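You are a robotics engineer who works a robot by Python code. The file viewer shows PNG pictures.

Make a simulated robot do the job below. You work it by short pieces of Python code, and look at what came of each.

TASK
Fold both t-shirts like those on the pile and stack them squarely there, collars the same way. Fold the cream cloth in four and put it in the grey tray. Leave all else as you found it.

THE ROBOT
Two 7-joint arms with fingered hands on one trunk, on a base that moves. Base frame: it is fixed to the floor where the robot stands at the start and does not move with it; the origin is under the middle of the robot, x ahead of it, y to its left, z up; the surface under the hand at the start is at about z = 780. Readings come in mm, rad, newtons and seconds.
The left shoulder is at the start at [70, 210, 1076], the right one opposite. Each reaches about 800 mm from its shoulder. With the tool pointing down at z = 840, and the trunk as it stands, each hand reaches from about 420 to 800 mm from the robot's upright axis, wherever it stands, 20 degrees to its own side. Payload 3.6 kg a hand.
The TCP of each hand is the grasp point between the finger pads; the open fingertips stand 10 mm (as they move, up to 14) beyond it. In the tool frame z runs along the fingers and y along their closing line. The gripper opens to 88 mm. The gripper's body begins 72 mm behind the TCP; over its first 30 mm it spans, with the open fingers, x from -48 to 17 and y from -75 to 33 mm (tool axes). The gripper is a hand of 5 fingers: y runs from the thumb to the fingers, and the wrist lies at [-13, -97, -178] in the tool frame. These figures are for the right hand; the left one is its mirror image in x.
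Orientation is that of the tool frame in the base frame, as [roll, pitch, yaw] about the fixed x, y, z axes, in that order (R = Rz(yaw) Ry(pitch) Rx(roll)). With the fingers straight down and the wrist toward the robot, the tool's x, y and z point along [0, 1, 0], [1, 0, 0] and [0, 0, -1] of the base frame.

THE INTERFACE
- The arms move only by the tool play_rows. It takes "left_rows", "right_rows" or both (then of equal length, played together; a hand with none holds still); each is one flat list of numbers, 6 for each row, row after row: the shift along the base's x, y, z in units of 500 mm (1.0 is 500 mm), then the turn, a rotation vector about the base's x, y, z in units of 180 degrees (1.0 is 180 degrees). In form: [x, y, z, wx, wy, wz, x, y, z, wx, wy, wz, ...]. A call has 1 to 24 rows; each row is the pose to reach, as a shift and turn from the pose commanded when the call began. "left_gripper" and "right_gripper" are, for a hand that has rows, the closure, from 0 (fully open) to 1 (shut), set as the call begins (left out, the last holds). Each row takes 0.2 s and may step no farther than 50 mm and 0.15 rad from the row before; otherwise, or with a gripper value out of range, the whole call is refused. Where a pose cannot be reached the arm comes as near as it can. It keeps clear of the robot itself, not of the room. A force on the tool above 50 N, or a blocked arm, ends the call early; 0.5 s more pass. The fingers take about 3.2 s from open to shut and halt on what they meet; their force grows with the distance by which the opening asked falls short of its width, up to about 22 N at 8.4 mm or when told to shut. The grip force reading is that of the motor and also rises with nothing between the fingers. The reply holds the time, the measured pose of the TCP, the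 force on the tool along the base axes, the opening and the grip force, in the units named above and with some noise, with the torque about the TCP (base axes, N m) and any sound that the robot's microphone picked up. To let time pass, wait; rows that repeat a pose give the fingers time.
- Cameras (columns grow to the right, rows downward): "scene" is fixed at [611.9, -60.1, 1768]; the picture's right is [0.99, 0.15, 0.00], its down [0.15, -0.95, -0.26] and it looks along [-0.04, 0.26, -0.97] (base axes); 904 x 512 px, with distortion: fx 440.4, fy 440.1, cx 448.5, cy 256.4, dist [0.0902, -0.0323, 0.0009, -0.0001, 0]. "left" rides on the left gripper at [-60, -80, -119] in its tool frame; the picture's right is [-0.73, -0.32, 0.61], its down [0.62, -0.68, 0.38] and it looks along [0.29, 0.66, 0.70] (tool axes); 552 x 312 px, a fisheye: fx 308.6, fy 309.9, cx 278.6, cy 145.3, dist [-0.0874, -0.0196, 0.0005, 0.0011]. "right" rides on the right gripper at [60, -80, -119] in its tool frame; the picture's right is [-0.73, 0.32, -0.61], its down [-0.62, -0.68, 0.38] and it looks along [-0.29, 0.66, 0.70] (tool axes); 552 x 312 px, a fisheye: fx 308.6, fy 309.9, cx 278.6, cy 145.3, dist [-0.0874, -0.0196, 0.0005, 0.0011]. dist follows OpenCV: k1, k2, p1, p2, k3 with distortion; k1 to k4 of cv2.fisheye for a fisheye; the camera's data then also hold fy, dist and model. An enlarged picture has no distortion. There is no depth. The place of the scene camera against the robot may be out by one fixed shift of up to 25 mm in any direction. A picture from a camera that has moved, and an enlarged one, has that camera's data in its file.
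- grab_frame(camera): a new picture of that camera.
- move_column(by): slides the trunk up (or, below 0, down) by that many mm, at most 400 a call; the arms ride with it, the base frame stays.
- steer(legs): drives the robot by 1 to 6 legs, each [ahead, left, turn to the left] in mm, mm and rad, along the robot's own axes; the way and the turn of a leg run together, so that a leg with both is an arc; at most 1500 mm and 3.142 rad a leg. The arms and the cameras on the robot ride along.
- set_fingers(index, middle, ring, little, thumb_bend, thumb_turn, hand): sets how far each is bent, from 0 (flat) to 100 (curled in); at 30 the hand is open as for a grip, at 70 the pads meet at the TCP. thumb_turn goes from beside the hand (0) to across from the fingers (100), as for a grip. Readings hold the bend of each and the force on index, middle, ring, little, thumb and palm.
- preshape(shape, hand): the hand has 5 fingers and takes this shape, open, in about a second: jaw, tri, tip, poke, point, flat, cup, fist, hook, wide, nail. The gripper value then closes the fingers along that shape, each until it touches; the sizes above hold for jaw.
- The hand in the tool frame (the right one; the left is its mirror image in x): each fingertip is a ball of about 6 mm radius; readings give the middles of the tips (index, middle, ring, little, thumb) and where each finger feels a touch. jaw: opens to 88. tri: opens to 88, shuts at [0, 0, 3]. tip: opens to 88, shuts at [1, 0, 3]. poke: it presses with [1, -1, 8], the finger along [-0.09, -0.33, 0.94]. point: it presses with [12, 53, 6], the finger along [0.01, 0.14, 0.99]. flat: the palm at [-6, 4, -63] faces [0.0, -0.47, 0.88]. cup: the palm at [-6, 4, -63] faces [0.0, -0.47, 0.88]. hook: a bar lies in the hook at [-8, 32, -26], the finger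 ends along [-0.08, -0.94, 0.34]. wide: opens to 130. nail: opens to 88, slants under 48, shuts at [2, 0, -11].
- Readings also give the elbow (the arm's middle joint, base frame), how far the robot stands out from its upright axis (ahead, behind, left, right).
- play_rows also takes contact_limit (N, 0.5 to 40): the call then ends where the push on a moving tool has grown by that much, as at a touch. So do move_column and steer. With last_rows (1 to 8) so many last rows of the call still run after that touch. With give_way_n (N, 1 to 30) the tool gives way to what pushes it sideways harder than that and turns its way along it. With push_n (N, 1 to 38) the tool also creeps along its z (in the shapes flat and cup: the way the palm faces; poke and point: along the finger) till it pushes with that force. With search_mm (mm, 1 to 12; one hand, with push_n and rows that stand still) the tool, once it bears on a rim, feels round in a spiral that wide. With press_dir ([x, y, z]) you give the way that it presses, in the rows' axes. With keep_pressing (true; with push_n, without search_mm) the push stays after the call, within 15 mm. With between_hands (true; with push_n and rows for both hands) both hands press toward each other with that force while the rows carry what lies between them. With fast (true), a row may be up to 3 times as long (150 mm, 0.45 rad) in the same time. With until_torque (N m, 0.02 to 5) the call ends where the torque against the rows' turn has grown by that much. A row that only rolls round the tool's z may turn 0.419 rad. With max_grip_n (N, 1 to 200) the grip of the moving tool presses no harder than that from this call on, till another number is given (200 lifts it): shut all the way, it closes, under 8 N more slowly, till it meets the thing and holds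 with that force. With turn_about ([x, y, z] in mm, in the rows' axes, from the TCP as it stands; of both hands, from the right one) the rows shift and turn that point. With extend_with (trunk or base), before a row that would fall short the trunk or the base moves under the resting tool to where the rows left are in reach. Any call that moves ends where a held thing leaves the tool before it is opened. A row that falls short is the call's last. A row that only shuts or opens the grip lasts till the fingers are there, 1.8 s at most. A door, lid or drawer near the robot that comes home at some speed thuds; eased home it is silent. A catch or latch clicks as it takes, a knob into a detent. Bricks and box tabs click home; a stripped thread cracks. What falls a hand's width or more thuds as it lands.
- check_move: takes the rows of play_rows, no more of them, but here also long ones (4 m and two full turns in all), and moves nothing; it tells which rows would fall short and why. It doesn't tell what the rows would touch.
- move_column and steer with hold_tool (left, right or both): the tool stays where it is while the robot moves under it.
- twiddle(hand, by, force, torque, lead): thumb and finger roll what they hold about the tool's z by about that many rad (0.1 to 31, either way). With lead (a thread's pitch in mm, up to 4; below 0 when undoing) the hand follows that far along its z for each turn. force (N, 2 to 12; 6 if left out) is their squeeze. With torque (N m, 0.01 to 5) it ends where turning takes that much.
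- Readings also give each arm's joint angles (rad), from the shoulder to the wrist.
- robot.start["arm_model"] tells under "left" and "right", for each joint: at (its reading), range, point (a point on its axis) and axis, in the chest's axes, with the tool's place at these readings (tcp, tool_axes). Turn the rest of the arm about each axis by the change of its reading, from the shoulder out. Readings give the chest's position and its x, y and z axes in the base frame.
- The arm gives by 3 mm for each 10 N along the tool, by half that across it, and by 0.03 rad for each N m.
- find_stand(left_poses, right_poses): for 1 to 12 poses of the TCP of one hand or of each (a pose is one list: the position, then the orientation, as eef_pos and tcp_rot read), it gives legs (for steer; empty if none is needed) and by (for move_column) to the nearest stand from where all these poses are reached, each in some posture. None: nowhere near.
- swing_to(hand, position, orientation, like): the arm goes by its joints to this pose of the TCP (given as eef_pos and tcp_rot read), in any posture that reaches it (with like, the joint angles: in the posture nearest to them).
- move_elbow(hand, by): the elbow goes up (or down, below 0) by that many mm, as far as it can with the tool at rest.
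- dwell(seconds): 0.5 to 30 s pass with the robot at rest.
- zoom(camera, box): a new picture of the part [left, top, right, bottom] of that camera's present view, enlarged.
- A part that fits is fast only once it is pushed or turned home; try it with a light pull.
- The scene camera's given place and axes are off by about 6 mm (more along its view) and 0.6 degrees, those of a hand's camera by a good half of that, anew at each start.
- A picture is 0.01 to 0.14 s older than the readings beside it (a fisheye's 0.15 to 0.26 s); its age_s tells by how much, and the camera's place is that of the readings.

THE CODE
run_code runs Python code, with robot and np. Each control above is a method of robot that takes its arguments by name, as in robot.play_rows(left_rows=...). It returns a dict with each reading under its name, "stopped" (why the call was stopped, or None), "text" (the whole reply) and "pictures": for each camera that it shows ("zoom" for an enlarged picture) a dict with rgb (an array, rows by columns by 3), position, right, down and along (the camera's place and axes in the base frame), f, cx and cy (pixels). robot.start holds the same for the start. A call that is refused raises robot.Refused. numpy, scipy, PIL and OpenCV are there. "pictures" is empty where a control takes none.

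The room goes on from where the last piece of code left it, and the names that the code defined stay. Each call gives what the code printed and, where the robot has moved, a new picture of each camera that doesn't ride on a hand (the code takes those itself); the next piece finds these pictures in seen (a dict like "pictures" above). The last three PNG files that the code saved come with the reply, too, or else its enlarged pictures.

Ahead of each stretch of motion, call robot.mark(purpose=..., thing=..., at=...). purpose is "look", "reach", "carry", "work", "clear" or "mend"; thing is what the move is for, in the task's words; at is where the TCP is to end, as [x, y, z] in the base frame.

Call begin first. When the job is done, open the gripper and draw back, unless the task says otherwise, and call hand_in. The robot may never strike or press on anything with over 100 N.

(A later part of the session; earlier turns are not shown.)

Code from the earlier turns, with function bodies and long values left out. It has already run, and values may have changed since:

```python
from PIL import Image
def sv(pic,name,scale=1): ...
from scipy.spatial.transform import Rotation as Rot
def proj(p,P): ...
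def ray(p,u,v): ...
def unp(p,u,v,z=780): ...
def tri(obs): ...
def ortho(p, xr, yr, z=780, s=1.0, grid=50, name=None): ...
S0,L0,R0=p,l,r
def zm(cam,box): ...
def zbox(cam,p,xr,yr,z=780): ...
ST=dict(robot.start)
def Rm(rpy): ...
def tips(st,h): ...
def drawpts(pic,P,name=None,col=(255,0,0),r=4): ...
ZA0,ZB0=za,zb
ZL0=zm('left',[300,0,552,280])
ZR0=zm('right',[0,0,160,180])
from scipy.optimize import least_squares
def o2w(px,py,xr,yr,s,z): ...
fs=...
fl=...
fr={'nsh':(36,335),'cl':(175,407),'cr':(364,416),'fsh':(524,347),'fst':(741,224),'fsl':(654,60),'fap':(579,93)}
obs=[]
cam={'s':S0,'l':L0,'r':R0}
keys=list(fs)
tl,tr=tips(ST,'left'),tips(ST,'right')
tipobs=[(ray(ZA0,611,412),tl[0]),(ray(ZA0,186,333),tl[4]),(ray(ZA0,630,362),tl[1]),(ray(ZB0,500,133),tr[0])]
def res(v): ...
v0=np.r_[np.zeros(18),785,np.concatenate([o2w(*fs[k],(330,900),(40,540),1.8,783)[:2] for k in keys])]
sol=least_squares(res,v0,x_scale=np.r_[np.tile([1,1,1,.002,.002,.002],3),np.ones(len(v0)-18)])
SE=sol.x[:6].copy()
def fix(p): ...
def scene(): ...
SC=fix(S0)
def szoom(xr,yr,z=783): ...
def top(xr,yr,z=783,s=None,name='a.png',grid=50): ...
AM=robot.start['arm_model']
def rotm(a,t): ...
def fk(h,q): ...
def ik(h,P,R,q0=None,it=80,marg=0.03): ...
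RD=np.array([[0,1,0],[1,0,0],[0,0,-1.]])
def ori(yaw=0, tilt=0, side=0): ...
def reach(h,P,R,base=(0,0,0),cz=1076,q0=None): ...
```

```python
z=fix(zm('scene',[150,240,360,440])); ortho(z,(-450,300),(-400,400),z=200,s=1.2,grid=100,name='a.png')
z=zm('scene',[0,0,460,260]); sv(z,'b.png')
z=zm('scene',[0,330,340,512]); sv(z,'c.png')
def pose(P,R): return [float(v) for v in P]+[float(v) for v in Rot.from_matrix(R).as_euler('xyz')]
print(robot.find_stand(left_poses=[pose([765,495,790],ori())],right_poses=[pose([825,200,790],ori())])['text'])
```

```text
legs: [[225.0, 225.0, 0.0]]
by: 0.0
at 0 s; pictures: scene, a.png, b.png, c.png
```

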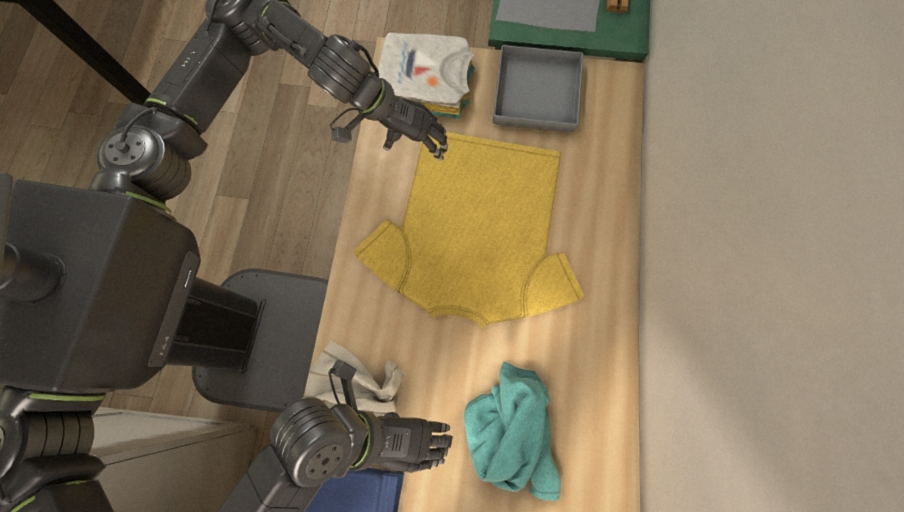

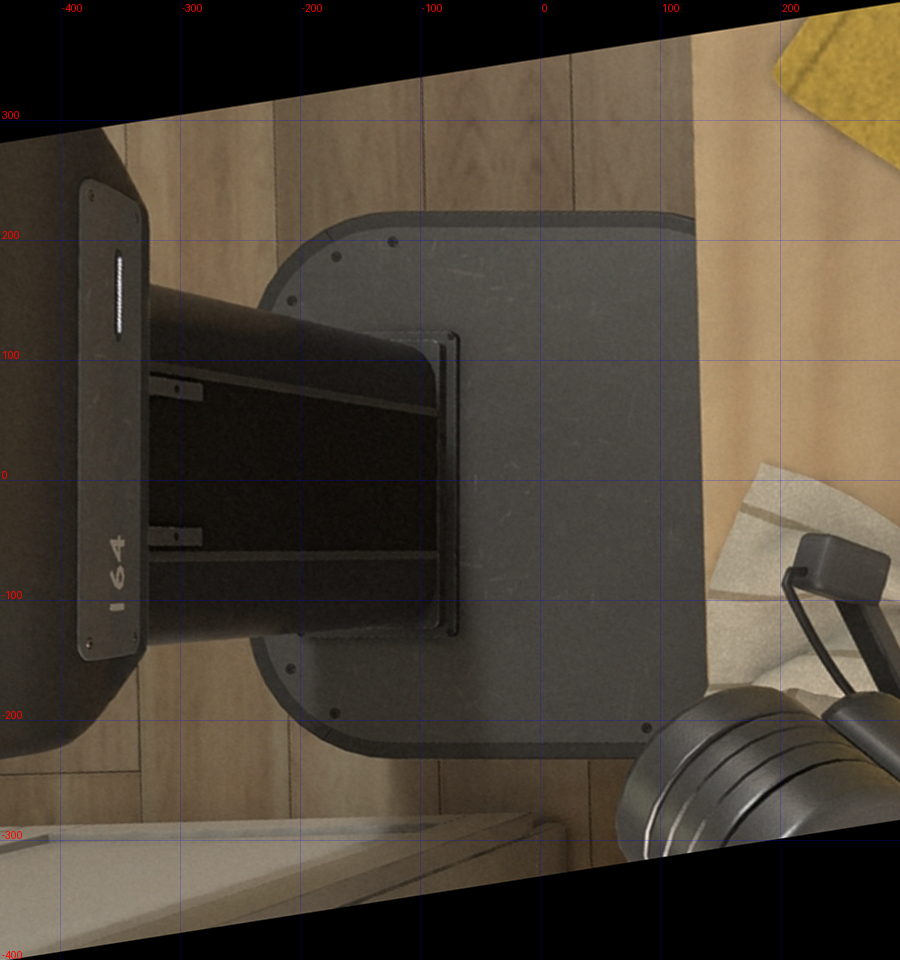

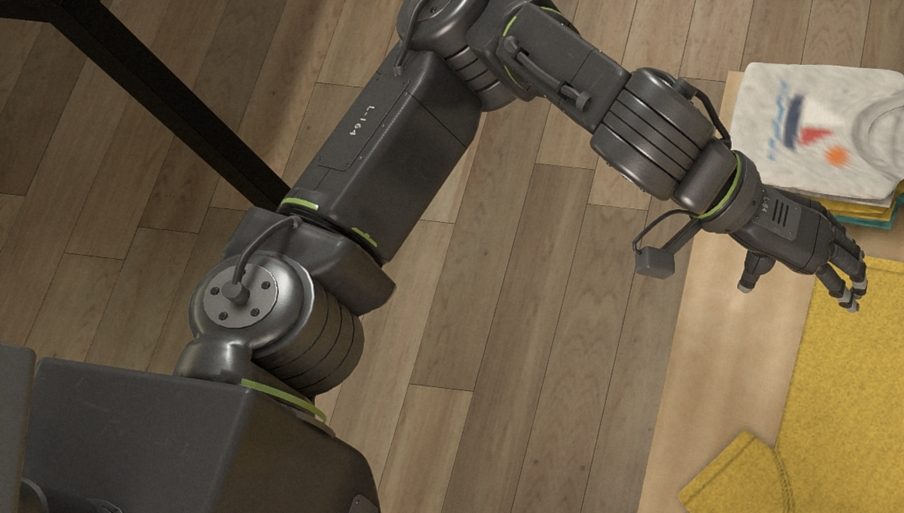

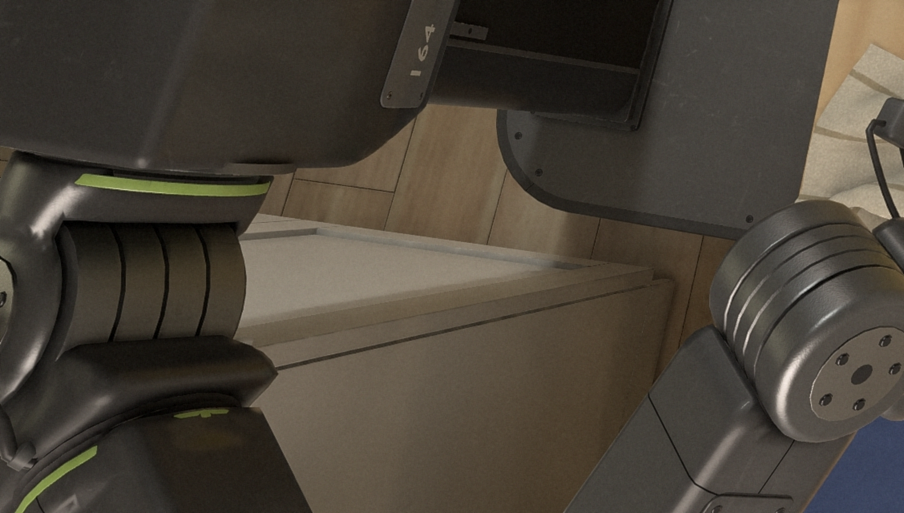

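```python
zc=fix(zm('scene',[0,330,340,512])); print('cab',unp(zc,655,272,0),unp(zc,672,285,0))
print('pole',unp(SC,147,100,0),unp(SC,25,3,750), unp(SC,25,3,900))
print('table',unp(SC,330,275),unp(SC,377,38),unp(SC,640,300),unp(SC,643,62))
CMD={h:(np.array(ST[h+'_eef_pos']),Rm(ST[h+'_tcp_rot'])) for h in('left','right')}
def row(h,P,R):
    p0,R0_=CMD[h]; return list((np.array(P,float)-p0)/500)+list(Rot.from_matrix(R@R0_.T).as_rotvec()/np.pi)
def chk(**kw):
    a={h+'_rows':[float(x) for P,R in v for x in row(h,P,R)] for h,v in kw.items()}
    t=robot.check_move(**a)['text']; print(t); return t
for x in(740,760,780,800):
    print(x); chk(right=[([x,-150,790],ori())])
for x in(740,760,780,800):
    print(x); chk(right=[([x,-210,790],ori())])
```

```text
cab [ -83.804 -311.16     0.   ] [ -57.473 -323.243    0.   ]
pole [-879.469  922.483   -0.   ] [-630.004  728.103  750.   ] [-443.474  611.219  900.   ]
table [308.11  132.167 780.   ] [291.001 760.671 780.   ] [987.736 182.936 780.   ] [963.525 788.445 780.   ]
740
every row is in reach
right fingertips at the last pose, as now bent (base frame): [[788.0, -146.0, 789.0], [789.0, -160.0, 788.0], [789.0, -174.0, 791.0], [787.0, -187.0, 807.0], [689.0, -151.0, 790.0]]
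760
every row is in reach
right fingertips at the last pose, as now bent (base frame): [[808.0, -146.0, 789.0], [809.0, -160.0, 788.0], [809.0, -174.0, 791.0], [807.0, -187.0, 807.0], [709.0, -151.0, 790.0]]
780
right hand would fall short: row 1 (row 1: the arm is stretched; short by 28.0 mm and 0.0 rad; no clear posture reaches the last pose from here; it does with the base 100.0 mm ahead and 0.0 to the left; with extend_with the robot looks for a place from which the rows are in reach)
right fingertips at the last pose, as now bent (base frame): [[828.0, -146.0, 789.0], [829.0, -160.0, 788.0], [829.0, -174.0, 791.0], [827.0, -187.0, 807.0], [729.0, -151.0, 790.0]]
800
right hand would fall short: row 1 (row 1: the arm is stretched; short by 53.0 mm and 0.0 rad; no clear posture reaches the last pose from here; it does with the base 100.0 mm ahead and 0.0 to the left; with extend_with the robot looks for a place from which the rows are in reach)
right fingertips at the last pose, as now bent (base frame): [[848.0, -146.0, 789.0], [849.0, -160.0, 788.0], [849.0, -174.0, 791.0], [847.0, -187.0, 807.0], [749.0, -151.0, 790.0]]
740
every row is in reach
right fingertips at the last pose, as now bent (base frame): [[788.0, -206.0, 789.0], [789.0, -220.0, 788.0], [789.0, -234.0, 791.0], [787.0, -247.0, 807.0], [689.0, -211.0, 790.0]]
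760
every row is in reach
right fingertips at the last pose, as now bent (base frame): [[808.0, -206.0, 789.0], [809.0, -220.0, 788.0], [809.0, -234.0, 791.0], [807.0, -247.0, 807.0], [709.0, -211.0, 790.0]]
780
right hand would fall short: row 1 (row 1: joint 7 at its end (1 is at the shoulder); short by 25.0 mm and 0.0 rad; no clear posture reaches the last pose from here; it does with the base 100.0 mm ahead and 0.0 to the left; with extend_with the robot looks for a place from which the rows are in reach)
right fingertips at the last pose, as now bent (base frame): [[828.0, -206.0, 789.0], [829.0, -220.0, 788.0], [829.0, -234.0, 791.0], [827.0, -247.0, 807.0], [729.0, -211.0, 790.0]]
800
right hand would fall short: row 1 (row 1: the arm is stretched; short by 51.0 mm and 0.0 rad; no clear posture reaches the last pose from here; it does with the base 100.0 mm ahead and 0.0 to the left; with extend_with the robot looks for a place from which the rows are in reach)
right fingertips at the last pose, as now bent (base frame): [[848.0, -206.0, 789.0], [849.0, -220.0, 788.0], [849.0, -234.0, 791.0], [847.0, -247.0, 807.0], [749.0, -211.0, 790.0]]
at 0 s; pictures: scene, 021_zoom.png
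```

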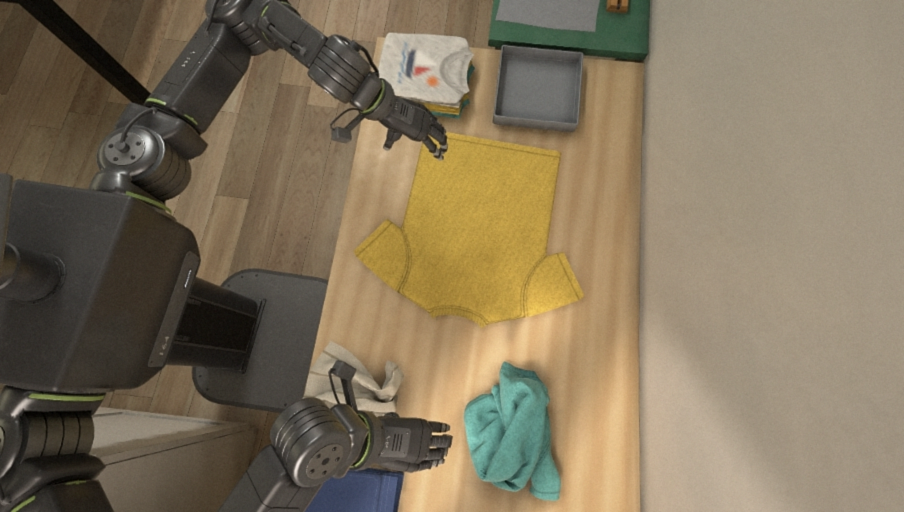

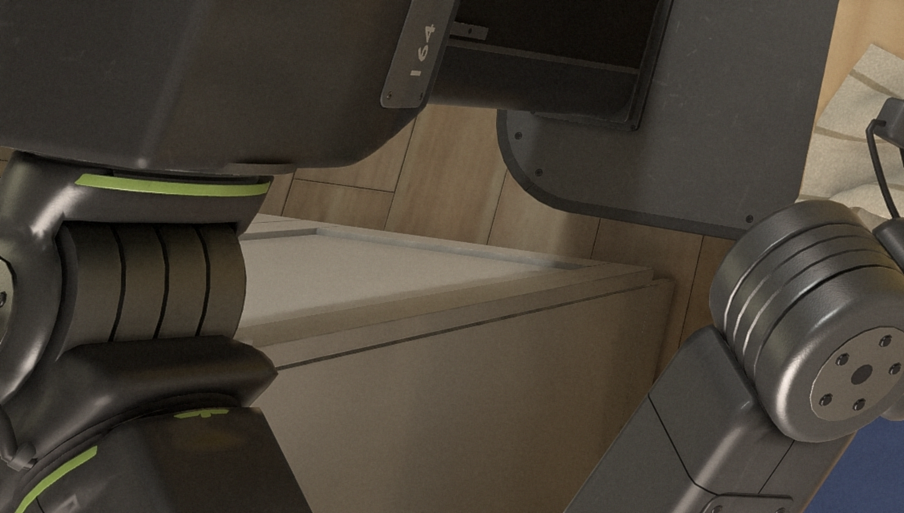

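```python
from scipy.spatial.transform import Slerp
HS=('left','right')
def upd(r):
    for k,v in r.items():
        if k!='pictures': ST[k]=v
    for h in HS:
        if h+'_eef_pos' in r: CMD[h]=(np.array(r[h+'_eef_pos'],float),Rm(r[h+'_tcp_rot']))
    return r
def show(hs=HS,tip=False):
    print('t',ST['t'],'stop',ST.get('stopped'),'base',ST['robot x, y, heading'],'chest z',ST['chest position'][2])
    for h in hs:
        print(' ',h,ST[h+'_eef_pos'],ST[h+'_tcp_rot'],'F',ST[h+'_ft_force'],'gap',ST[h+'_finger_gap'],'gf',ST[h+'_finger_force'],'ff',ST[h+'_finger forces'],'q',np.round(ST[h+'_joint angles'],2).tolist(),'el',ST[h+'_elbow'])
        if tip: print('    tips',tips(ST,h).round(1).tolist())
def hcam(h): return robot.grab_frame(camera=h)['pictures'][h]
robot.mark(purpose='reach',thing='yellow t-shirt',at=[480,490,800])
r=upd(robot.steer(legs=[[0,350,0]])); print(r['text'])
L1=hcam('left'); R1=hcam('right'); sv(L1,'a.png',2); sv(R1,'b.png',2)
```

```text
t: 2.2
left_eef_pos: [479.2, 694.5, 1010.7]
left_tcp_rot: [-3.14, 0.004, 1.571]
left_ft_force: [-0.2, 0.1, 1.0]
left_ft_torque: [0.01, 0.04, 0.0]
left_finger_gap: 87.8
left_finger_force: 0.0
left_shape: jaw
left_bend: [30.0, 30.0, 30.0, 30.0, 30.0, 97.0]
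left_finger forces: [0.0, 0.0, 0.1, 0.1, 0.0, 0.1]
left_fingertips: [[-4.4, 48.7, 2.6], [8.8, 49.6, 2.8], [22.6, 50.3, -0.5], [35.9, 48.5, -15.5], [0.9, -50.1, 1.4]]
left_joint angles: [1.548, 1.379, -1.152, 2.054, 1.353, -1.415, 0.667]
left_elbow: [155.0, 858.0, 1086.0]
right_eef_pos: [561.4, 231.3, 1030.3]
right_tcp_rot: [-3.142, 0.005, 1.572]
right_ft_force: [0.4, -0.3, -0.3]
right_ft_torque: [0.05, 0.02, 0.04]
right_finger_gap: 87.8
right_finger_force: 0.1
right_shape: jaw
right_bend: [30.0, 30.0, 30.0, 30.0, 30.0, 97.0]
right_finger forces: [0.0, 0.1, 0.0, 0.0, 0.0, 0.0]
right_fingertips: [[5.6, 48.8, 1.9], [-8.7, 49.6, 3.3], [-22.9, 50.0, 0.2], [-35.9, 48.2, -16.6], [-0.6, -49.9, 0.8]]
right_joint angles: [1.916, 0.689, -1.595, 1.789, -1.848, 1.412, -2.019]
right_elbow: [310.0, -32.0, 1162.0]
trunk travel left (down, up): [-612.0, 328.0]
robot x, y, heading: [-0.7, 347.2, 0.002]
stands out: [620.0, 270.0, 580.0, 440.0]
chest position: [2.9, 356.0, 1075.9]
chest axes: [[1.0, -0.0001, -0.0026], [0.0001, 1.0, -0.0046], [0.0026, 0.0046, 1.0]]
at 2 s; pictures: scene, a.png, b.png
```

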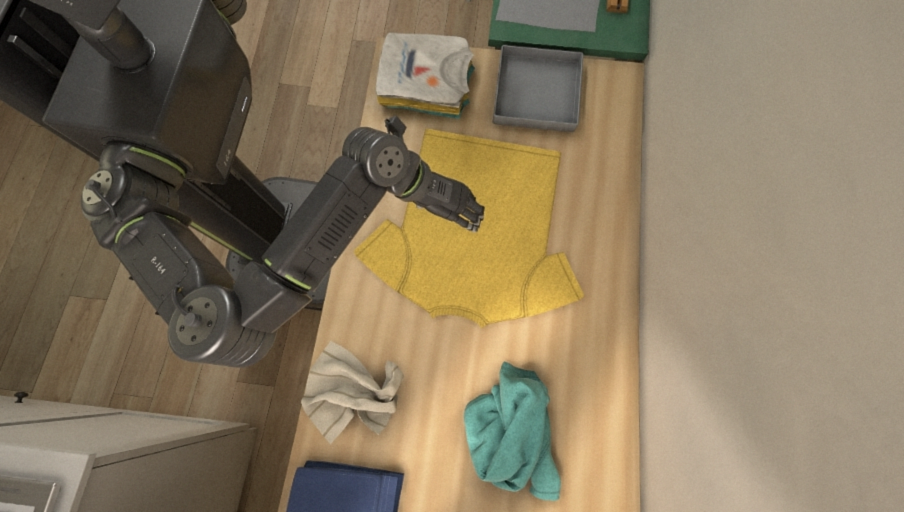

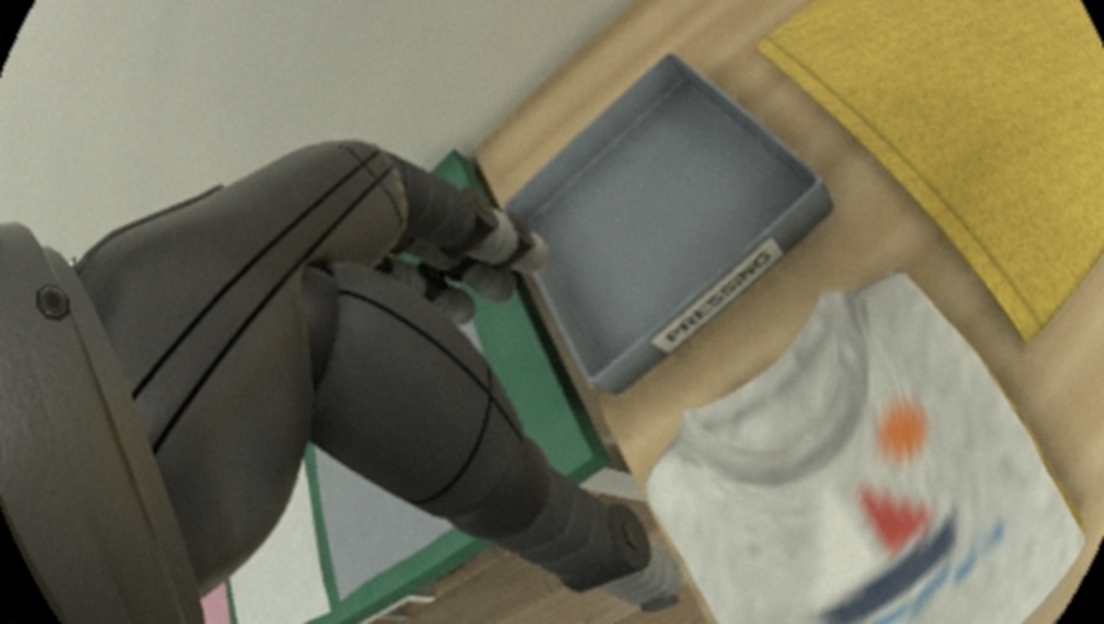

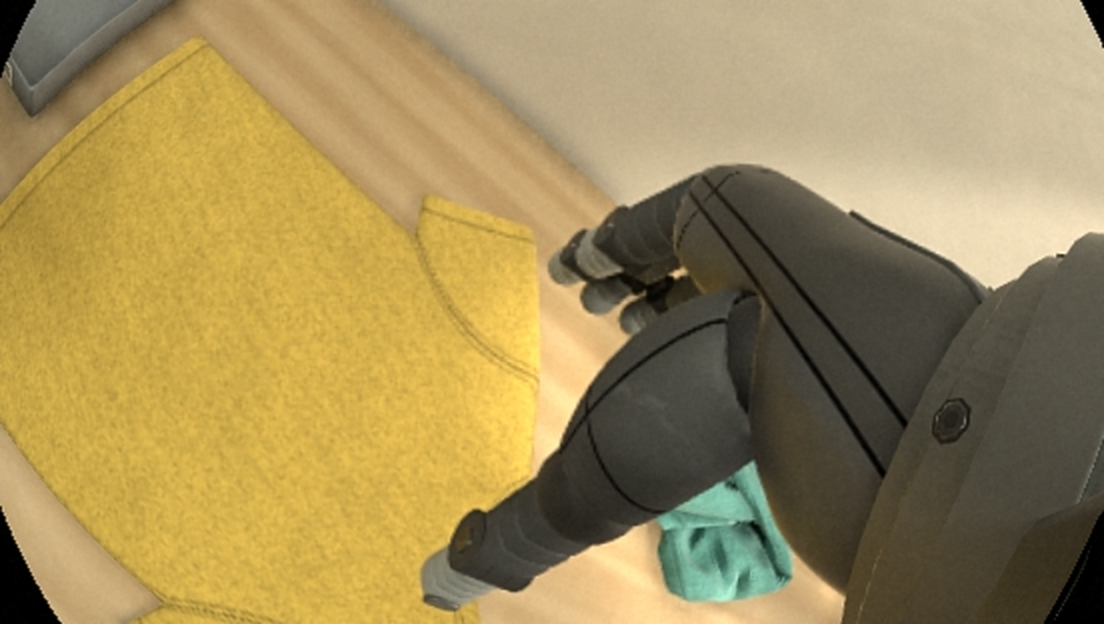

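```python
HE={'left':(RD.T@sol.x[6:9],RD.T@sol.x[9:12]),'right':(RD.T@sol.x[12:15],RD.T@sol.x[15:18])}
def hfix(h,p):
    R=CMD[h][1]; q=dict(p); q['position']=p['position']+R@HE[h][0]; Rr=Rot.from_rotvec(R@HE[h][1])
    for k in('right','down','along'): q[k]=Rr.apply(p[k])
    return q
def hcam(h): return hfix(h,robot.grab_frame(camera=h)['pictures'][h])
L1=hcam('left'); R1=hcam('right'); S1=scene()
ZP1=top((280,860),(520,820),z=835,s=2,name='a.png',grid=20)
ortho(L1,(280,860),(520,820),z=835,s=2,name='b.png',grid=20)
ZC1=top((280,900),(-300,50),z=785,name='c.png')
```

```text
ortho a.png (280, 860) (520, 820) s 2
ortho c.png (280, 900) (-300, 50) s 1.774
at 2 s; pictures: a.png, b.png, c.png
```

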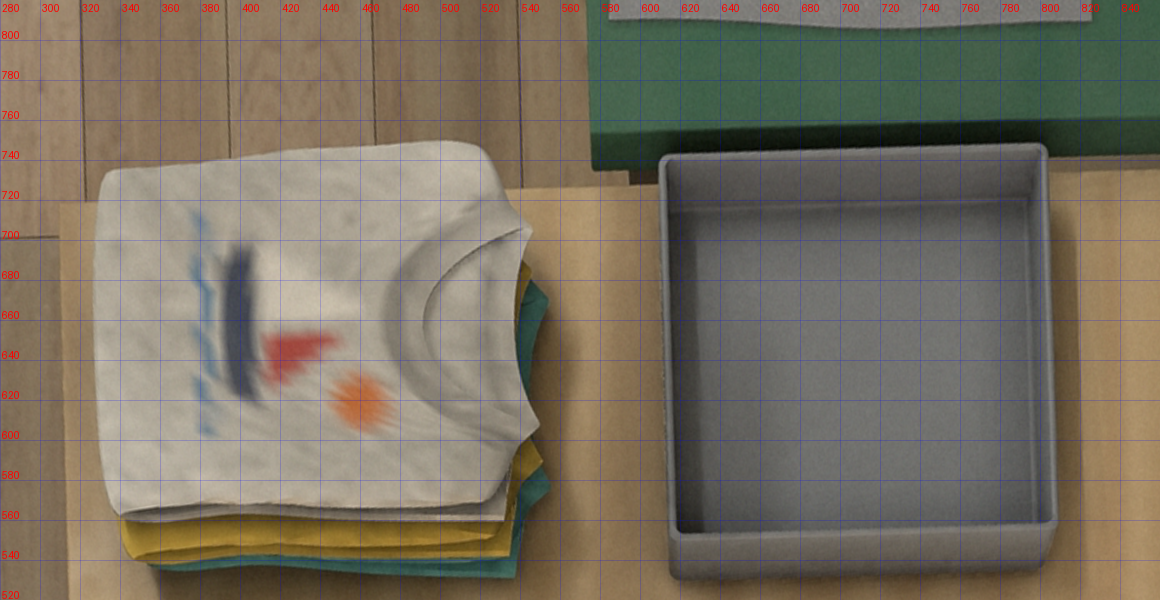

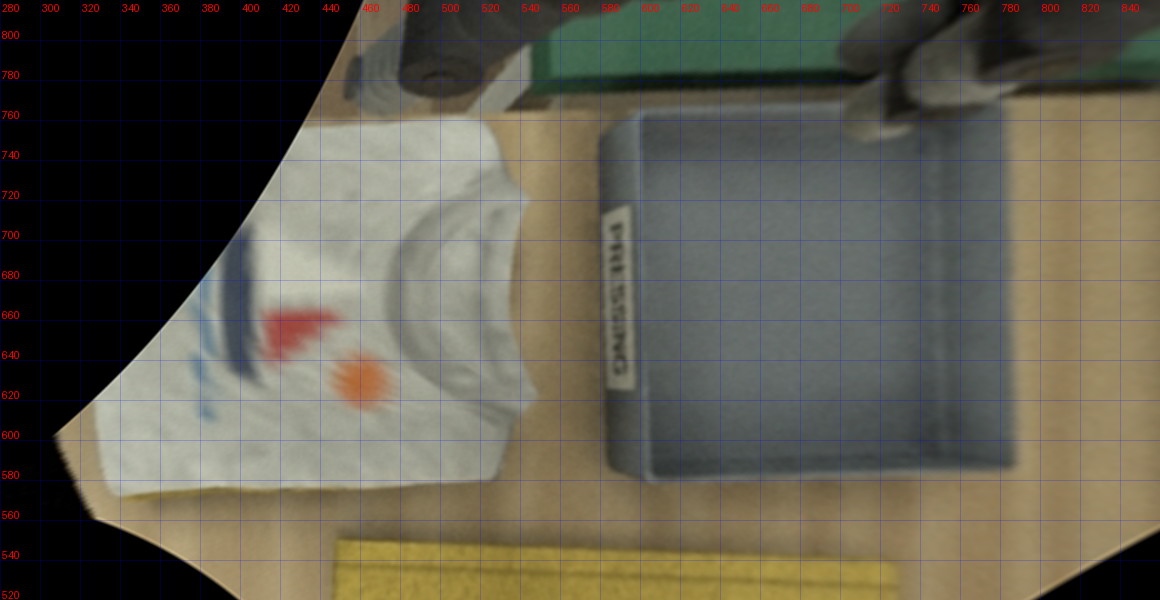

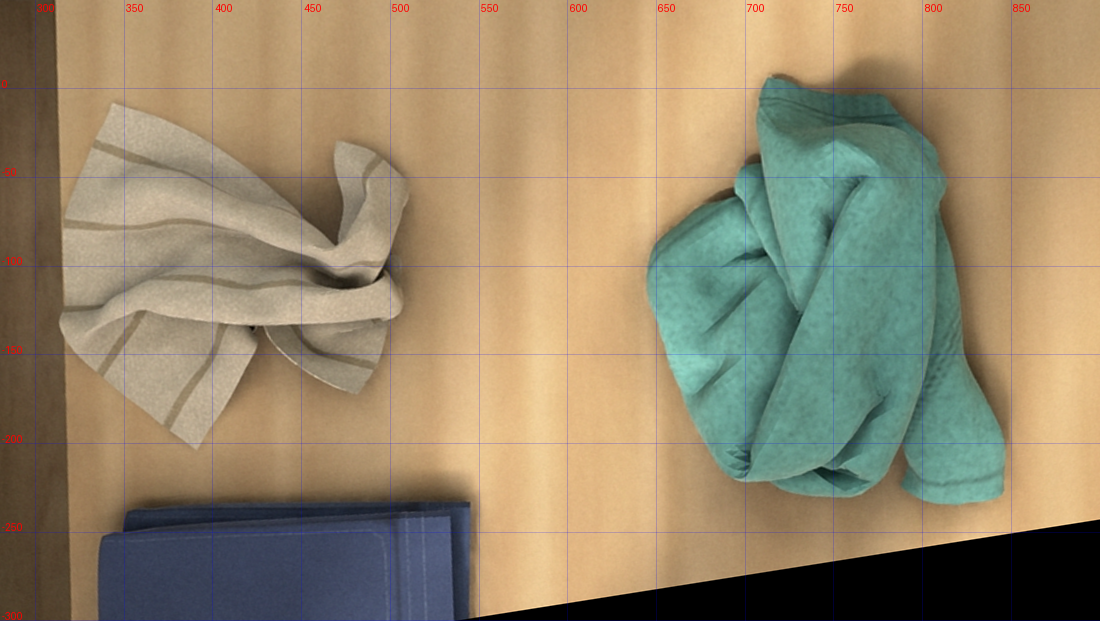

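```python
def seg(wps,step=40,rstep=0.13,n=None,ease=True):
    # wps: list of (P,R). returns dense function by arc length
    P=np.array([w[0] for w in wps],float); Rs=Rot.from_matrix(np.array([w[1] for w in wps]))
    d=np.maximum(np.linalg.norm(np.diff(P,axis=0),axis=1)/step,(Rs[1:]*Rs[:-1].inv()).magnitude()/rstep)
    return P,Rs,np.maximum(d,1e-3)
def plan(W,step=40,rstep=0.12,smooth=True):
    # W: {hand:[(P,R),...]} equal counts; returns {hand:[(P,R)...]} rows, synchronised
    from scipy.interpolate import PchipInterpolator
    S={h:seg([CMD[h]]+list(w),step,rstep) for h,w in W.items()}
    d=np.max([s[2] for s in S.values()],axis=0); T=np.r_[0,np.cumsum(d)]
    n=int(np.ceil(T[-1]))
    while True:
        t=np.linspace(0,T[-1],n+1); out={}; ok=True
        for h,(P,Rs,_) in S.items():
            Pi=PchipInterpolator(T,P)(t) if smooth and len(T)>2 else np.array([np.interp(t,T,P[:,k]) for k in range(3)]).T
            Ri=Slerp(T,Rs)(np.clip(t,0,T[-1]))
            if np.linalg.norm(np.diff(Pi,axis=0),axis=1).max()>48 or (Ri[1:]*Ri[:-1].inv()).magnitude().max()>0.14: ok=False
            out[h]=list(zip(Pi[1:],Ri[1:].as_matrix()))
        if ok: return out
        n+=1
def play(rows,grip=None,quiet=False,**kw):
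    n=len(next(iter(rows.values()))); k=int(np.ceil(n/24)); idx=np.array_split(np.arange(n),k)
    for j,ix in enumerate(idx):
        a={h+'_rows':[float(x) for i in ix for x in row(h,*v[i])] for h,v in rows.items()}
        if grip and j==0: a.update({h+'_gripper':float(g) for h,g in grip.items()})
        r=upd(robot.play_rows(**a,**kw))
        extra=[l for l in r['text'].split('\n') if not any(l.startswith(s) for s in('t:','left_','right_','trunk tr','robot x','stands out','chest'))]
        if extra and not quiet: print('  >>',extra)
        if r['stopped']: print('STOPPED',r['stopped']); break
    return r
def go(W,grip=None,step=40,rstep=0.12,hold=0,**kw):
    rows=plan(W,step,rstep)
    for h in rows: rows[h]+= [rows[h][-1]]*hold
    return play(rows,grip,**kw)
def chk2(W):
    a={h+'_rows':[float(x) for P,R in v for x in row(h,P,R)] for h,v in W.items()}
    t=robot.check_move(**a)['text']; print('\n'.join(l for l in t.split('\n') if 'fingertips at' not in l))
upd(robot.grab_frame(camera='scene')); show()
O=np.array([602.5,70]); an=np.radians(2.4); U=np.array([np.cos(an),-np.sin(an)]); V=np.array([np.sin(an),np.cos(an)])
def uv(u,v,z): return np.r_[O+U*u+V*v,z]
print(uv(-210,122,800),uv(-137,420,800))
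R_=ori(-2.4)
chk2({'left':[(uv(-137,420,830),R_),(uv(-137,420,790),R_),(uv(-95,420,840),R_),(uv(-50,420,800),R_)],
      'right':[(uv(-210,122,830),R_),(uv(-210,122,790),R_),(uv(-95,122,890),R_),(uv(20,122,800),R_)]})
```

```text
t 2.2 stop None base [-0.7, 347.2, 0.002] chest z 1075.9
  left [479.2, 694.5, 1010.7] [-3.14, 0.004, 1.571] F [-0.2, 0.1, 1.0] gap 87.8 gf 0.0 ff [0.0, 0.0, 0.1, 0.1, 0.0, 0.1] q [1.55, 1.38, -1.15, 2.05, 1.35, -1.42, 0.67] el [155.0, 858.0, 1086.0]
  right [561.4, 231.3, 1030.3] [-3.142, 0.005, 1.572] F [0.4, -0.3, -0.3] gap 87.8 gf 0.1 ff [0.0, 0.1, 0.0, 0.0, 0.0, 0.0] q [1.92, 0.69, -1.6, 1.79, -1.85, 1.41, -2.02] el [310.0, -32.0, 1162.0]
[397.793 200.687 800.   ] [483.208 495.369 800.   ]
every row is in reach
at 2 s; pictures: scene
```

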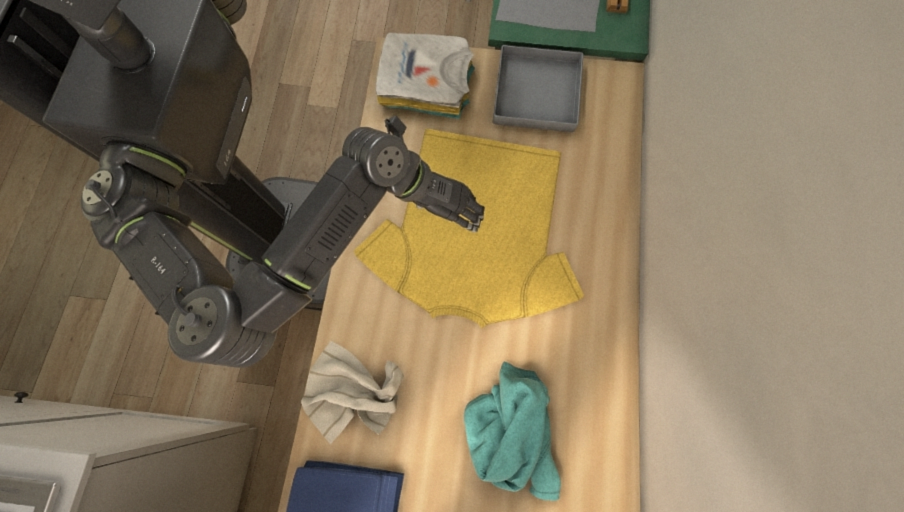

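```python
robot.mark(purpose='reach',thing='yellow t-shirt',at=[483,495,795])
go({'left':[(uv(-137,440,880),R_),(uv(-137,420,812),R_)],'right':[(uv(-205,124,880),R_),(uv(-217,122,812),R_)]},grip={'left':0.55,'right':0.55},hold=1)
show(tip=True)
L=hcam('left'); Rr=hcam('right')
drawpts(L,tips(ST,'left'),r=3).resize((1104,624),Image.LANCZOS).save('a.png'); drawpts(Rr,tips(ST,'right'),r=3).resize((1104,624),Image.LANCZOS).save('b.png')
a=ortho(L,(400,600),(430,600),783,3,20); b=ortho(Rr,(320,520),(130,300),783,3,20)
W=Image.new('RGB',(1200,510)); W.paste(a,(0,0)); W.paste(b,(600,0)); W.save('c.png')
```

```text
>> ['right hand out of reach, approached as far as the arm can: row 7 (row 7: joint 4 at its end (1 is at the shoulder); short by 23.0 mm and 0.0 rad)', "left joints allow a turn about the tool's z of: [2.618, -1.92]", "right joints allow a turn about the tool's z of: [4.887, -0.873]"]
t 4.9 stop None base [-0.7, 346.7, 0.002] chest z 1076.1
  left [483.3, 501.1, 851.0] [-3.14, -0.002, 1.527] F [0.0, 0.2, 0.4] gap 39.5 gf 0.1 ff [0.1, 0.0, 0.0, 0.0, 0.1, 0.1] q [1.67, 0.91, -1.85, 2.21, 0.84, -1.23, 1.44] el [281.0, 785.0, 1089.0]
    tips [[508.3, 494.9, 848.4], [509.6, 508.8, 848.0], [510.0, 523.1, 851.2], [513.0, 535.0, 860.5], [457.4, 502.2, 848.7]]
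  right [402.3, 199.7, 870.5] [-3.138, -0.002, 1.531] F [0.5, -0.3, 0.8] gap 39.3 gf 0.0 ff [0.1, 0.0, 0.0, 0.0, 0.0, 0.0] q [2.06, 0.86, -2.21, 2.52, -2.27, 1.27, -1.3] el [270.0, -77.0, 1163.0]
    tips [[426.6, 204.0, 867.3], [427.3, 189.3, 867.8], [427.8, 175.9, 870.3], [429.0, 162.6, 880.2], [376.6, 201.1, 869.3]]
at 5 s; pictures: scene, a.png, b.png, c.png
```

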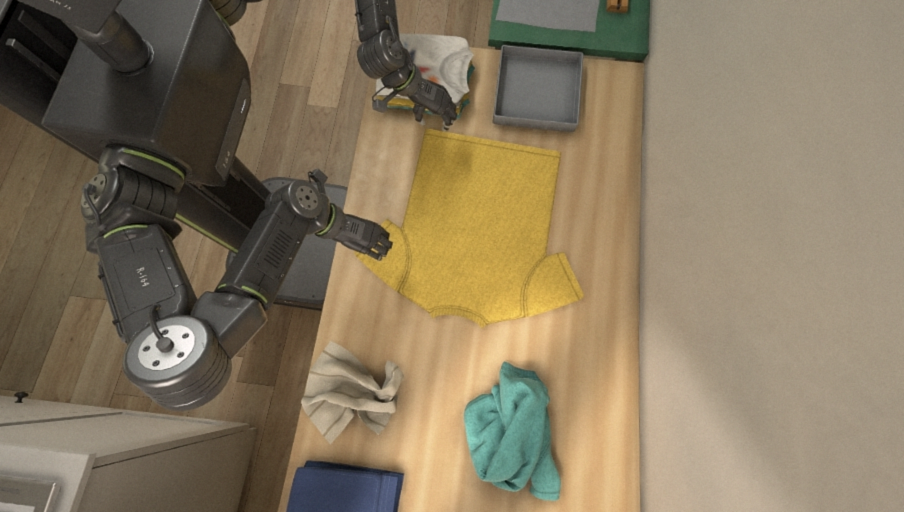

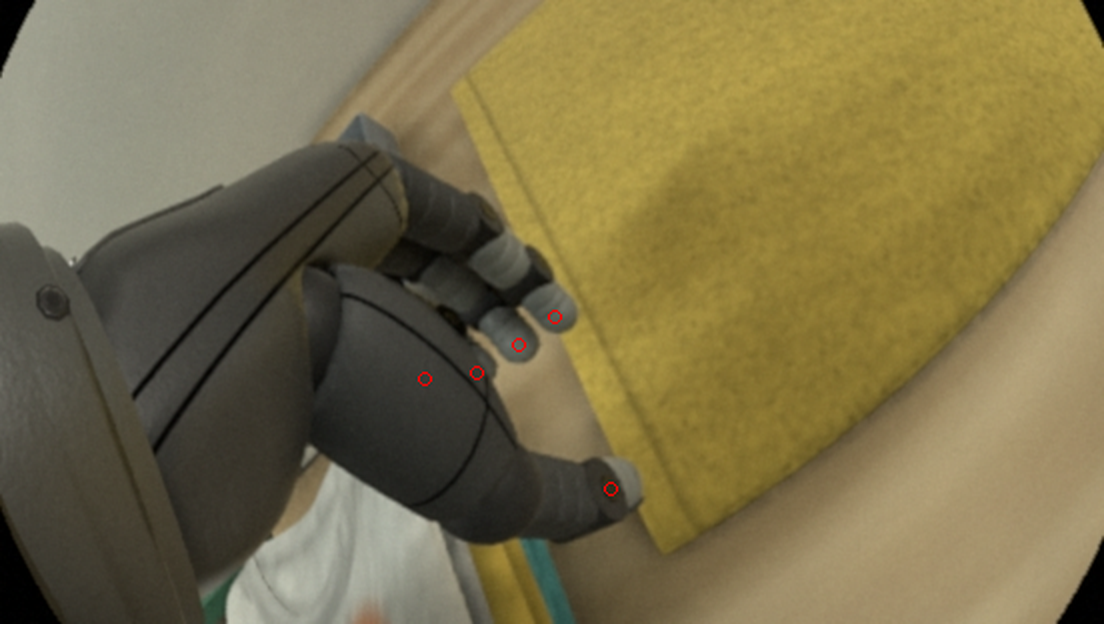

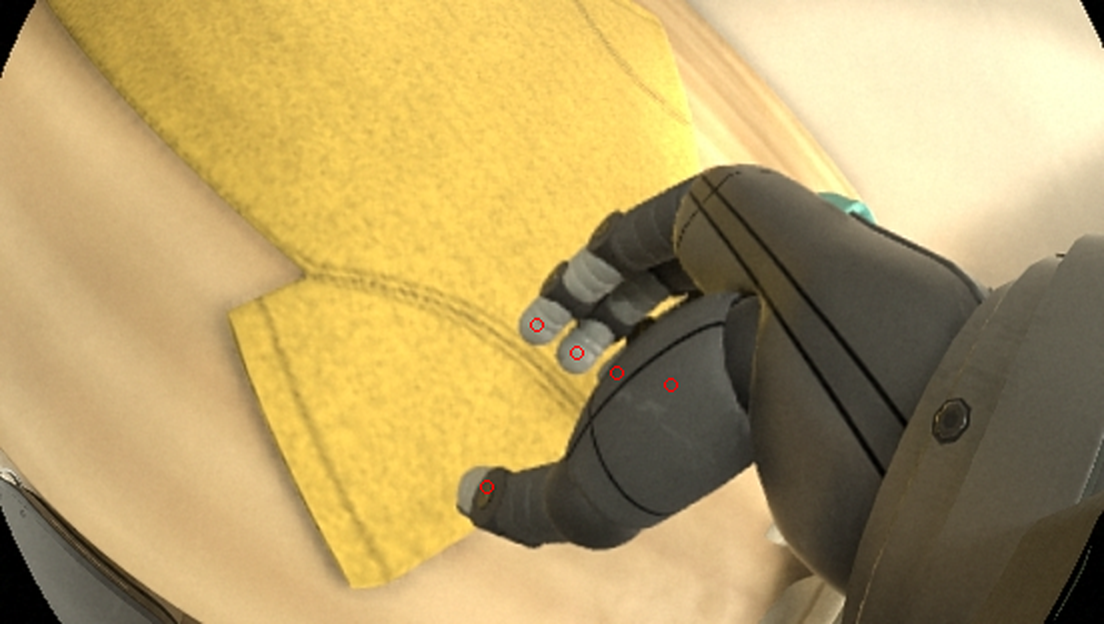

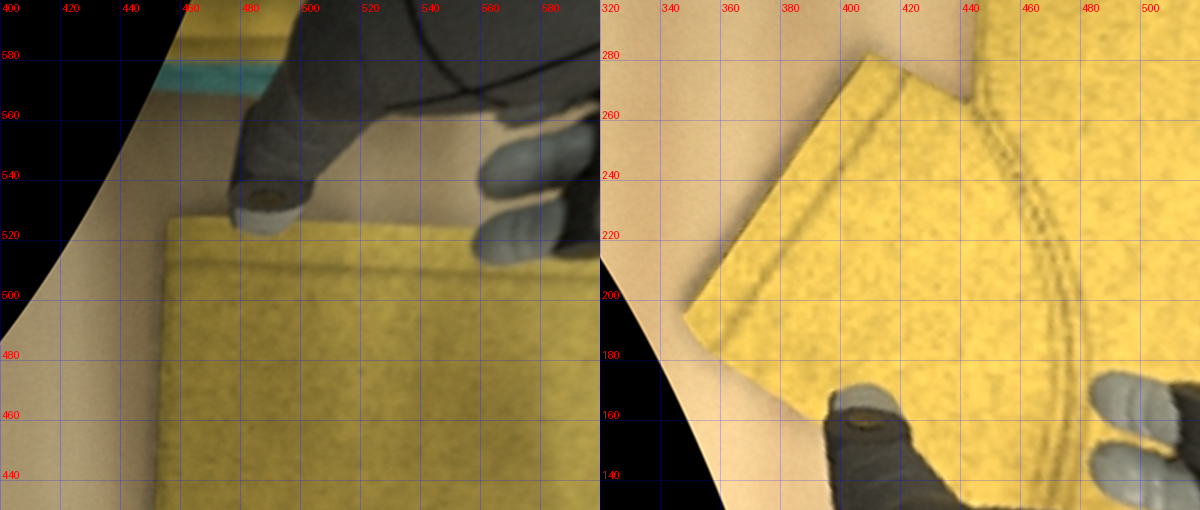

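```python
PL=np.array([484.,500,800]); PR=np.array([394.,203,800])
rows=plan({'left':[(PL,R_)],'right':[(PR+[6,0,30],R_)]})
W={'left':[(PL+[0,0,20],R_),(PL,R_)],'right':[(PR+[6,0,25],R_),(PR,R_)]}
chk2(plan(W)); 
chk2({'left':[(PL,R_),(PL-[0,0,10],R_)],'right':[(PR,R_),(PR-[0,0,10],R_)]})
for h,P in(('right',PR),('right',PR-[0,0,10]),('right',PR+[10,0,30])):
    print(reach(h,P,R_,base=(0,347,0),q0=ST[h+'_joint angles']))
```

```text
every row is in reach
every row is in reach
(array([ 1.839,  0.765, -2.298,  2.472, -2.548,  1.295, -1.134]), np.float64(0.1375518734591917), np.float64(0.000520550495737893))
(array([ 1.808,  0.757, -2.309,  2.457, -2.582,  1.294, -1.12 ]), np.float64(0.002728003402936952), np.float64(1.2103607676737933e-05))
(array([ 1.927,  0.791, -2.253,  2.475, -2.424,  1.276, -1.205]), np.float64(0.02355159631380713), np.float64(2.525887127421949e-05))
at 5 s; pictures: scene
```

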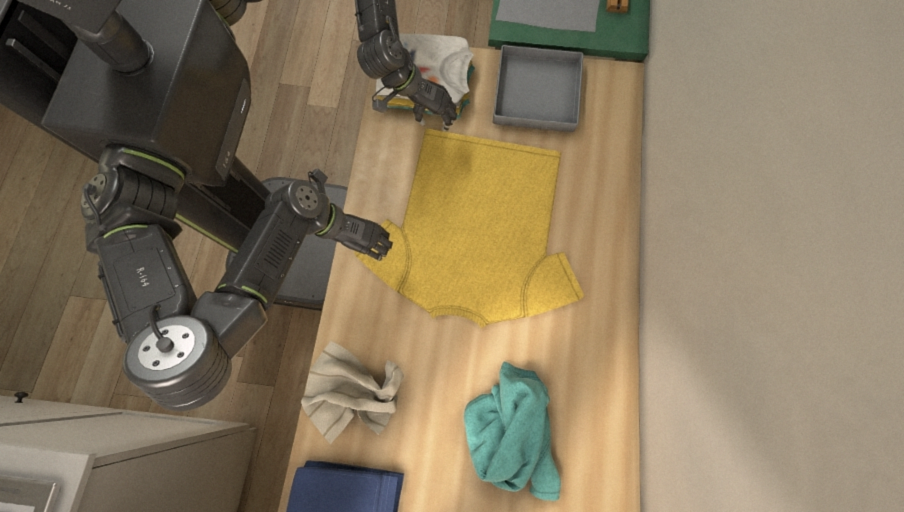

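```python
robot.mark(purpose='reach',thing='yellow t-shirt',at=[484,500,790])
go(W,step=25); show()
r=play({'left':[CMD['left']]*6,'right':[CMD['right']]*6},push_n=6); show(tip=True)
```

```text
>> ["left joints allow a turn about the tool's z of: [0.873, -2.094]", "right joints allow a turn about the tool's z of: [4.712, -0.873]"]
t 6.0 stop None base [-0.7, 346.7, 0.002] chest z 1077.1
  left [483.7, 499.9, 800.0] [-3.14, 0.0, 1.527] F [-0.1, 0.1, 1.2] gap 39.6 gf 0.0 ff [0.0, 0.0, 0.1, 0.0, 0.0, 0.0] q [1.57, 0.87, -1.92, 2.16, 0.69, -1.17, 1.51] el [288.0, 778.0, 1067.0]
  right [392.8, 203.6, 800.3] [-3.138, 0.0, 1.531] F [-0.2, -1.0, 0.9] gap 39.3 gf 0.0 ff [0.0, 0.0, 0.0, 0.0, 0.1, 0.0] q [1.83, 0.8, -2.28, 2.48, -2.56, 1.3, -1.16] el [298.0, -63.0, 1117.0]
  >> ["left joints allow a turn about the tool's z of: [0.873, -2.094]", "right joints allow a turn about the tool's z of: [4.712, -0.873]"]
t 7.6 stop None base [-0.7, 346.7, 0.002] chest z 1077.2
  left [483.3, 500.1, 791.5] [-3.141, 0.0, 1.527] F [-0.7, -0.6, 1.5] gap 39.6 gf 0.0 ff [0.0, 0.0, 0.0, 0.0, 0.0, 0.0] q [1.54, 0.87, -1.92, 2.15, 0.66, -1.16, 1.52] el [289.0, 778.0, 1062.0]
    tips [[508.4, 493.9, 789.0], [509.6, 507.8, 788.5], [510.0, 522.1, 791.7], [513.0, 534.0, 801.0], [457.4, 501.2, 789.2]]
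  right [393.1, 203.4, 792.3] [-3.138, -0.002, 1.531] F [0.4, -0.3, 2.1] gap 39.3 gf 0.0 ff [0.0, 0.0, 0.0, 0.0, 0.0, 0.1] q [1.8, 0.79, -2.29, 2.47, -2.58, 1.3, -1.15] el [300.0, -62.0, 1112.0]
    tips [[419.4, 207.9, 789.0], [418.1, 193.0, 789.6], [418.6, 179.6, 792.1], [419.8, 166.3, 802.0], [367.4, 204.8, 791.1]]
at 8 s; pictures: scene
```

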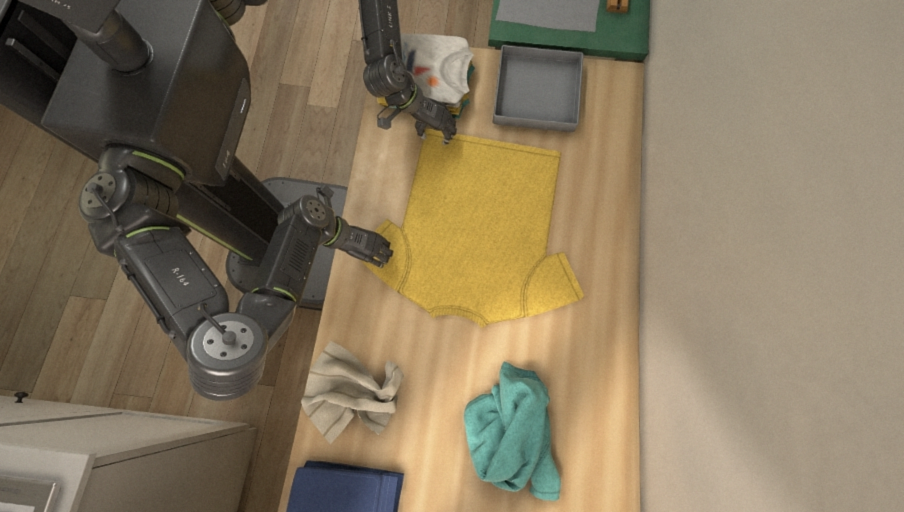

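```python
r=play({'left':[CMD['left']]*6,'right':[CMD['right']]*6},push_n=7,quiet=True); show(tip=True)
def both(name='a.png',sc=1.5):
    L=hcam('left'); Rr=hcam('right'); w,h=int(552*sc),int(312*sc)
    W=Image.new('RGB',(2*w,h)); W.paste(Image.fromarray(L['rgb']).resize((w,h),Image.LANCZOS),(0,0)); W.paste(Image.fromarray(Rr['rgb']).resize((w,h),Image.LANCZOS),(w,0)); W.save(name); return L,Rr
both();
```

```text
t 9.1 stop None base [-0.7, 346.8, 0.002] chest z 1077.2
  left [483.6, 499.8, 791.0] [3.135, -0.002, 1.527] F [-0.3, 0.2, 7.1] gap 39.3 gf 0.1 ff [0.1, 0.0, 0.0, 0.0, 0.0, 0.0] q [1.54, 0.87, -1.92, 2.15, 0.65, -1.16, 1.52] el [289.0, 777.0, 1061.0]
    tips [[508.2, 493.9, 787.5], [509.9, 507.5, 788.2], [510.3, 521.8, 791.4], [513.3, 533.7, 800.8], [457.7, 500.9, 788.5]]
  right [393.2, 203.6, 792.1] [-3.142, -0.002, 1.531] F [1.4, -0.7, 7.9] gap 38.1 gf 0.1 ff [0.0, 0.0, 0.1, 0.0, 0.0, 0.1] q [1.8, 0.79, -2.29, 2.46, -2.59, 1.3, -1.15] el [300.0, -62.0, 1111.0]
    tips [[419.5, 208.1, 788.9], [419.1, 194.1, 787.9], [418.7, 179.8, 792.0], [419.8, 166.5, 801.9], [367.4, 204.4, 788.9]]
at 9 s; pictures: scene, a.png
```

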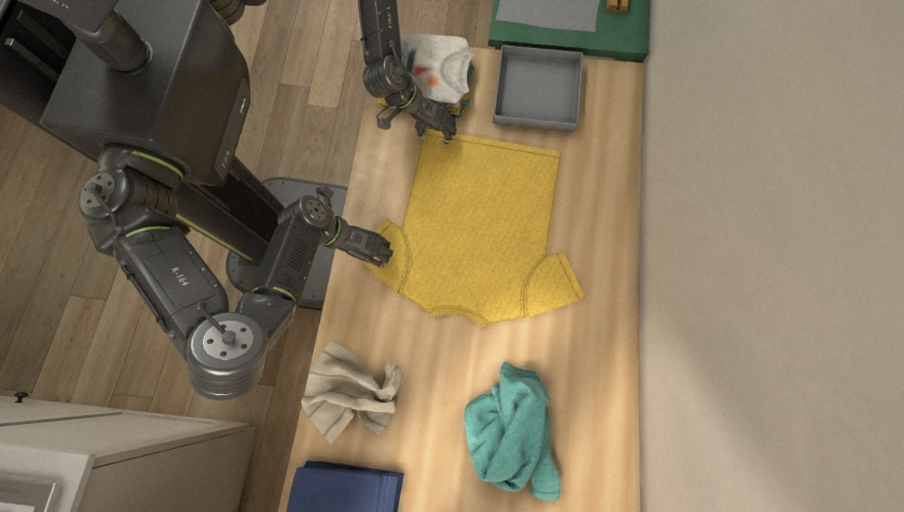

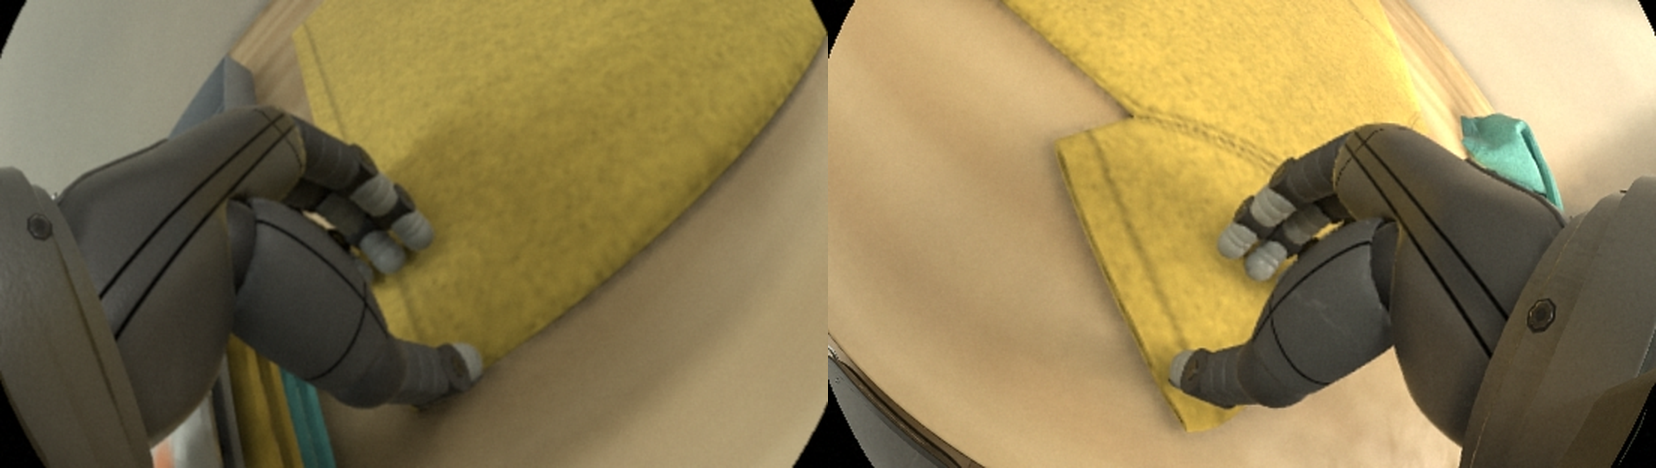

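```python
def pinch(shift,n=7,extra=3,push=7,**kw):
    rows={h:[(CMD[h][0]+np.array(s,float)*min(1,(i+1)/n),CMD[h][1]) for i in range(n+extra)] for h,s in shift.items()}
    return play(rows,grip={h:1 for h in shift},push_n=push,quiet=True,**kw)
robot.mark(purpose='work',thing='yellow t-shirt',at=[501,499,791])
s=np.r_[U*17,0]
pinch({'left':s,'right':s},n=6); show(tip=True); both();
top((330,700),(100,560),name='b.png');
```

```text
t 11.6 stop None base [-0.8, 346.8, 0.002] chest z 1077.1
  left [499.4, 499.6, 791.5] [-3.141, 0.0, 1.527] F [-0.9, -0.3, 8.7] gap 0.0 gf 22.1 ff [0.0, 0.0, 0.1, 0.0, 0.0, 0.1] q [1.54, 0.84, -1.91, 2.09, 0.69, -1.13, 1.48] el [294.0, 772.0, 1061.0]
    tips [[501.8, 495.1, 787.9], [501.5, 507.8, 787.5], [498.7, 522.9, 790.3], [501.2, 535.9, 801.7], [492.5, 499.7, 788.2]]
  right [408.9, 202.9, 791.9] [-3.138, -0.002, 1.531] F [0.6, 1.0, 5.5] gap 0.0 gf 21.6 ff [0.0, 0.1, 0.0, 0.0, 0.1, 0.0] q [1.81, 0.79, -2.28, 2.41, -2.56, 1.25, -1.19] el [300.0, -62.0, 1113.0]
    tips [[411.1, 208.1, 787.8], [411.6, 191.8, 789.0], [405.5, 180.0, 791.7], [407.6, 166.5, 802.7], [400.9, 201.6, 788.9]]
ortho b.png (330, 700) (100, 560) s 2.174
at 12 s; pictures: scene, a.png, b.png
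```

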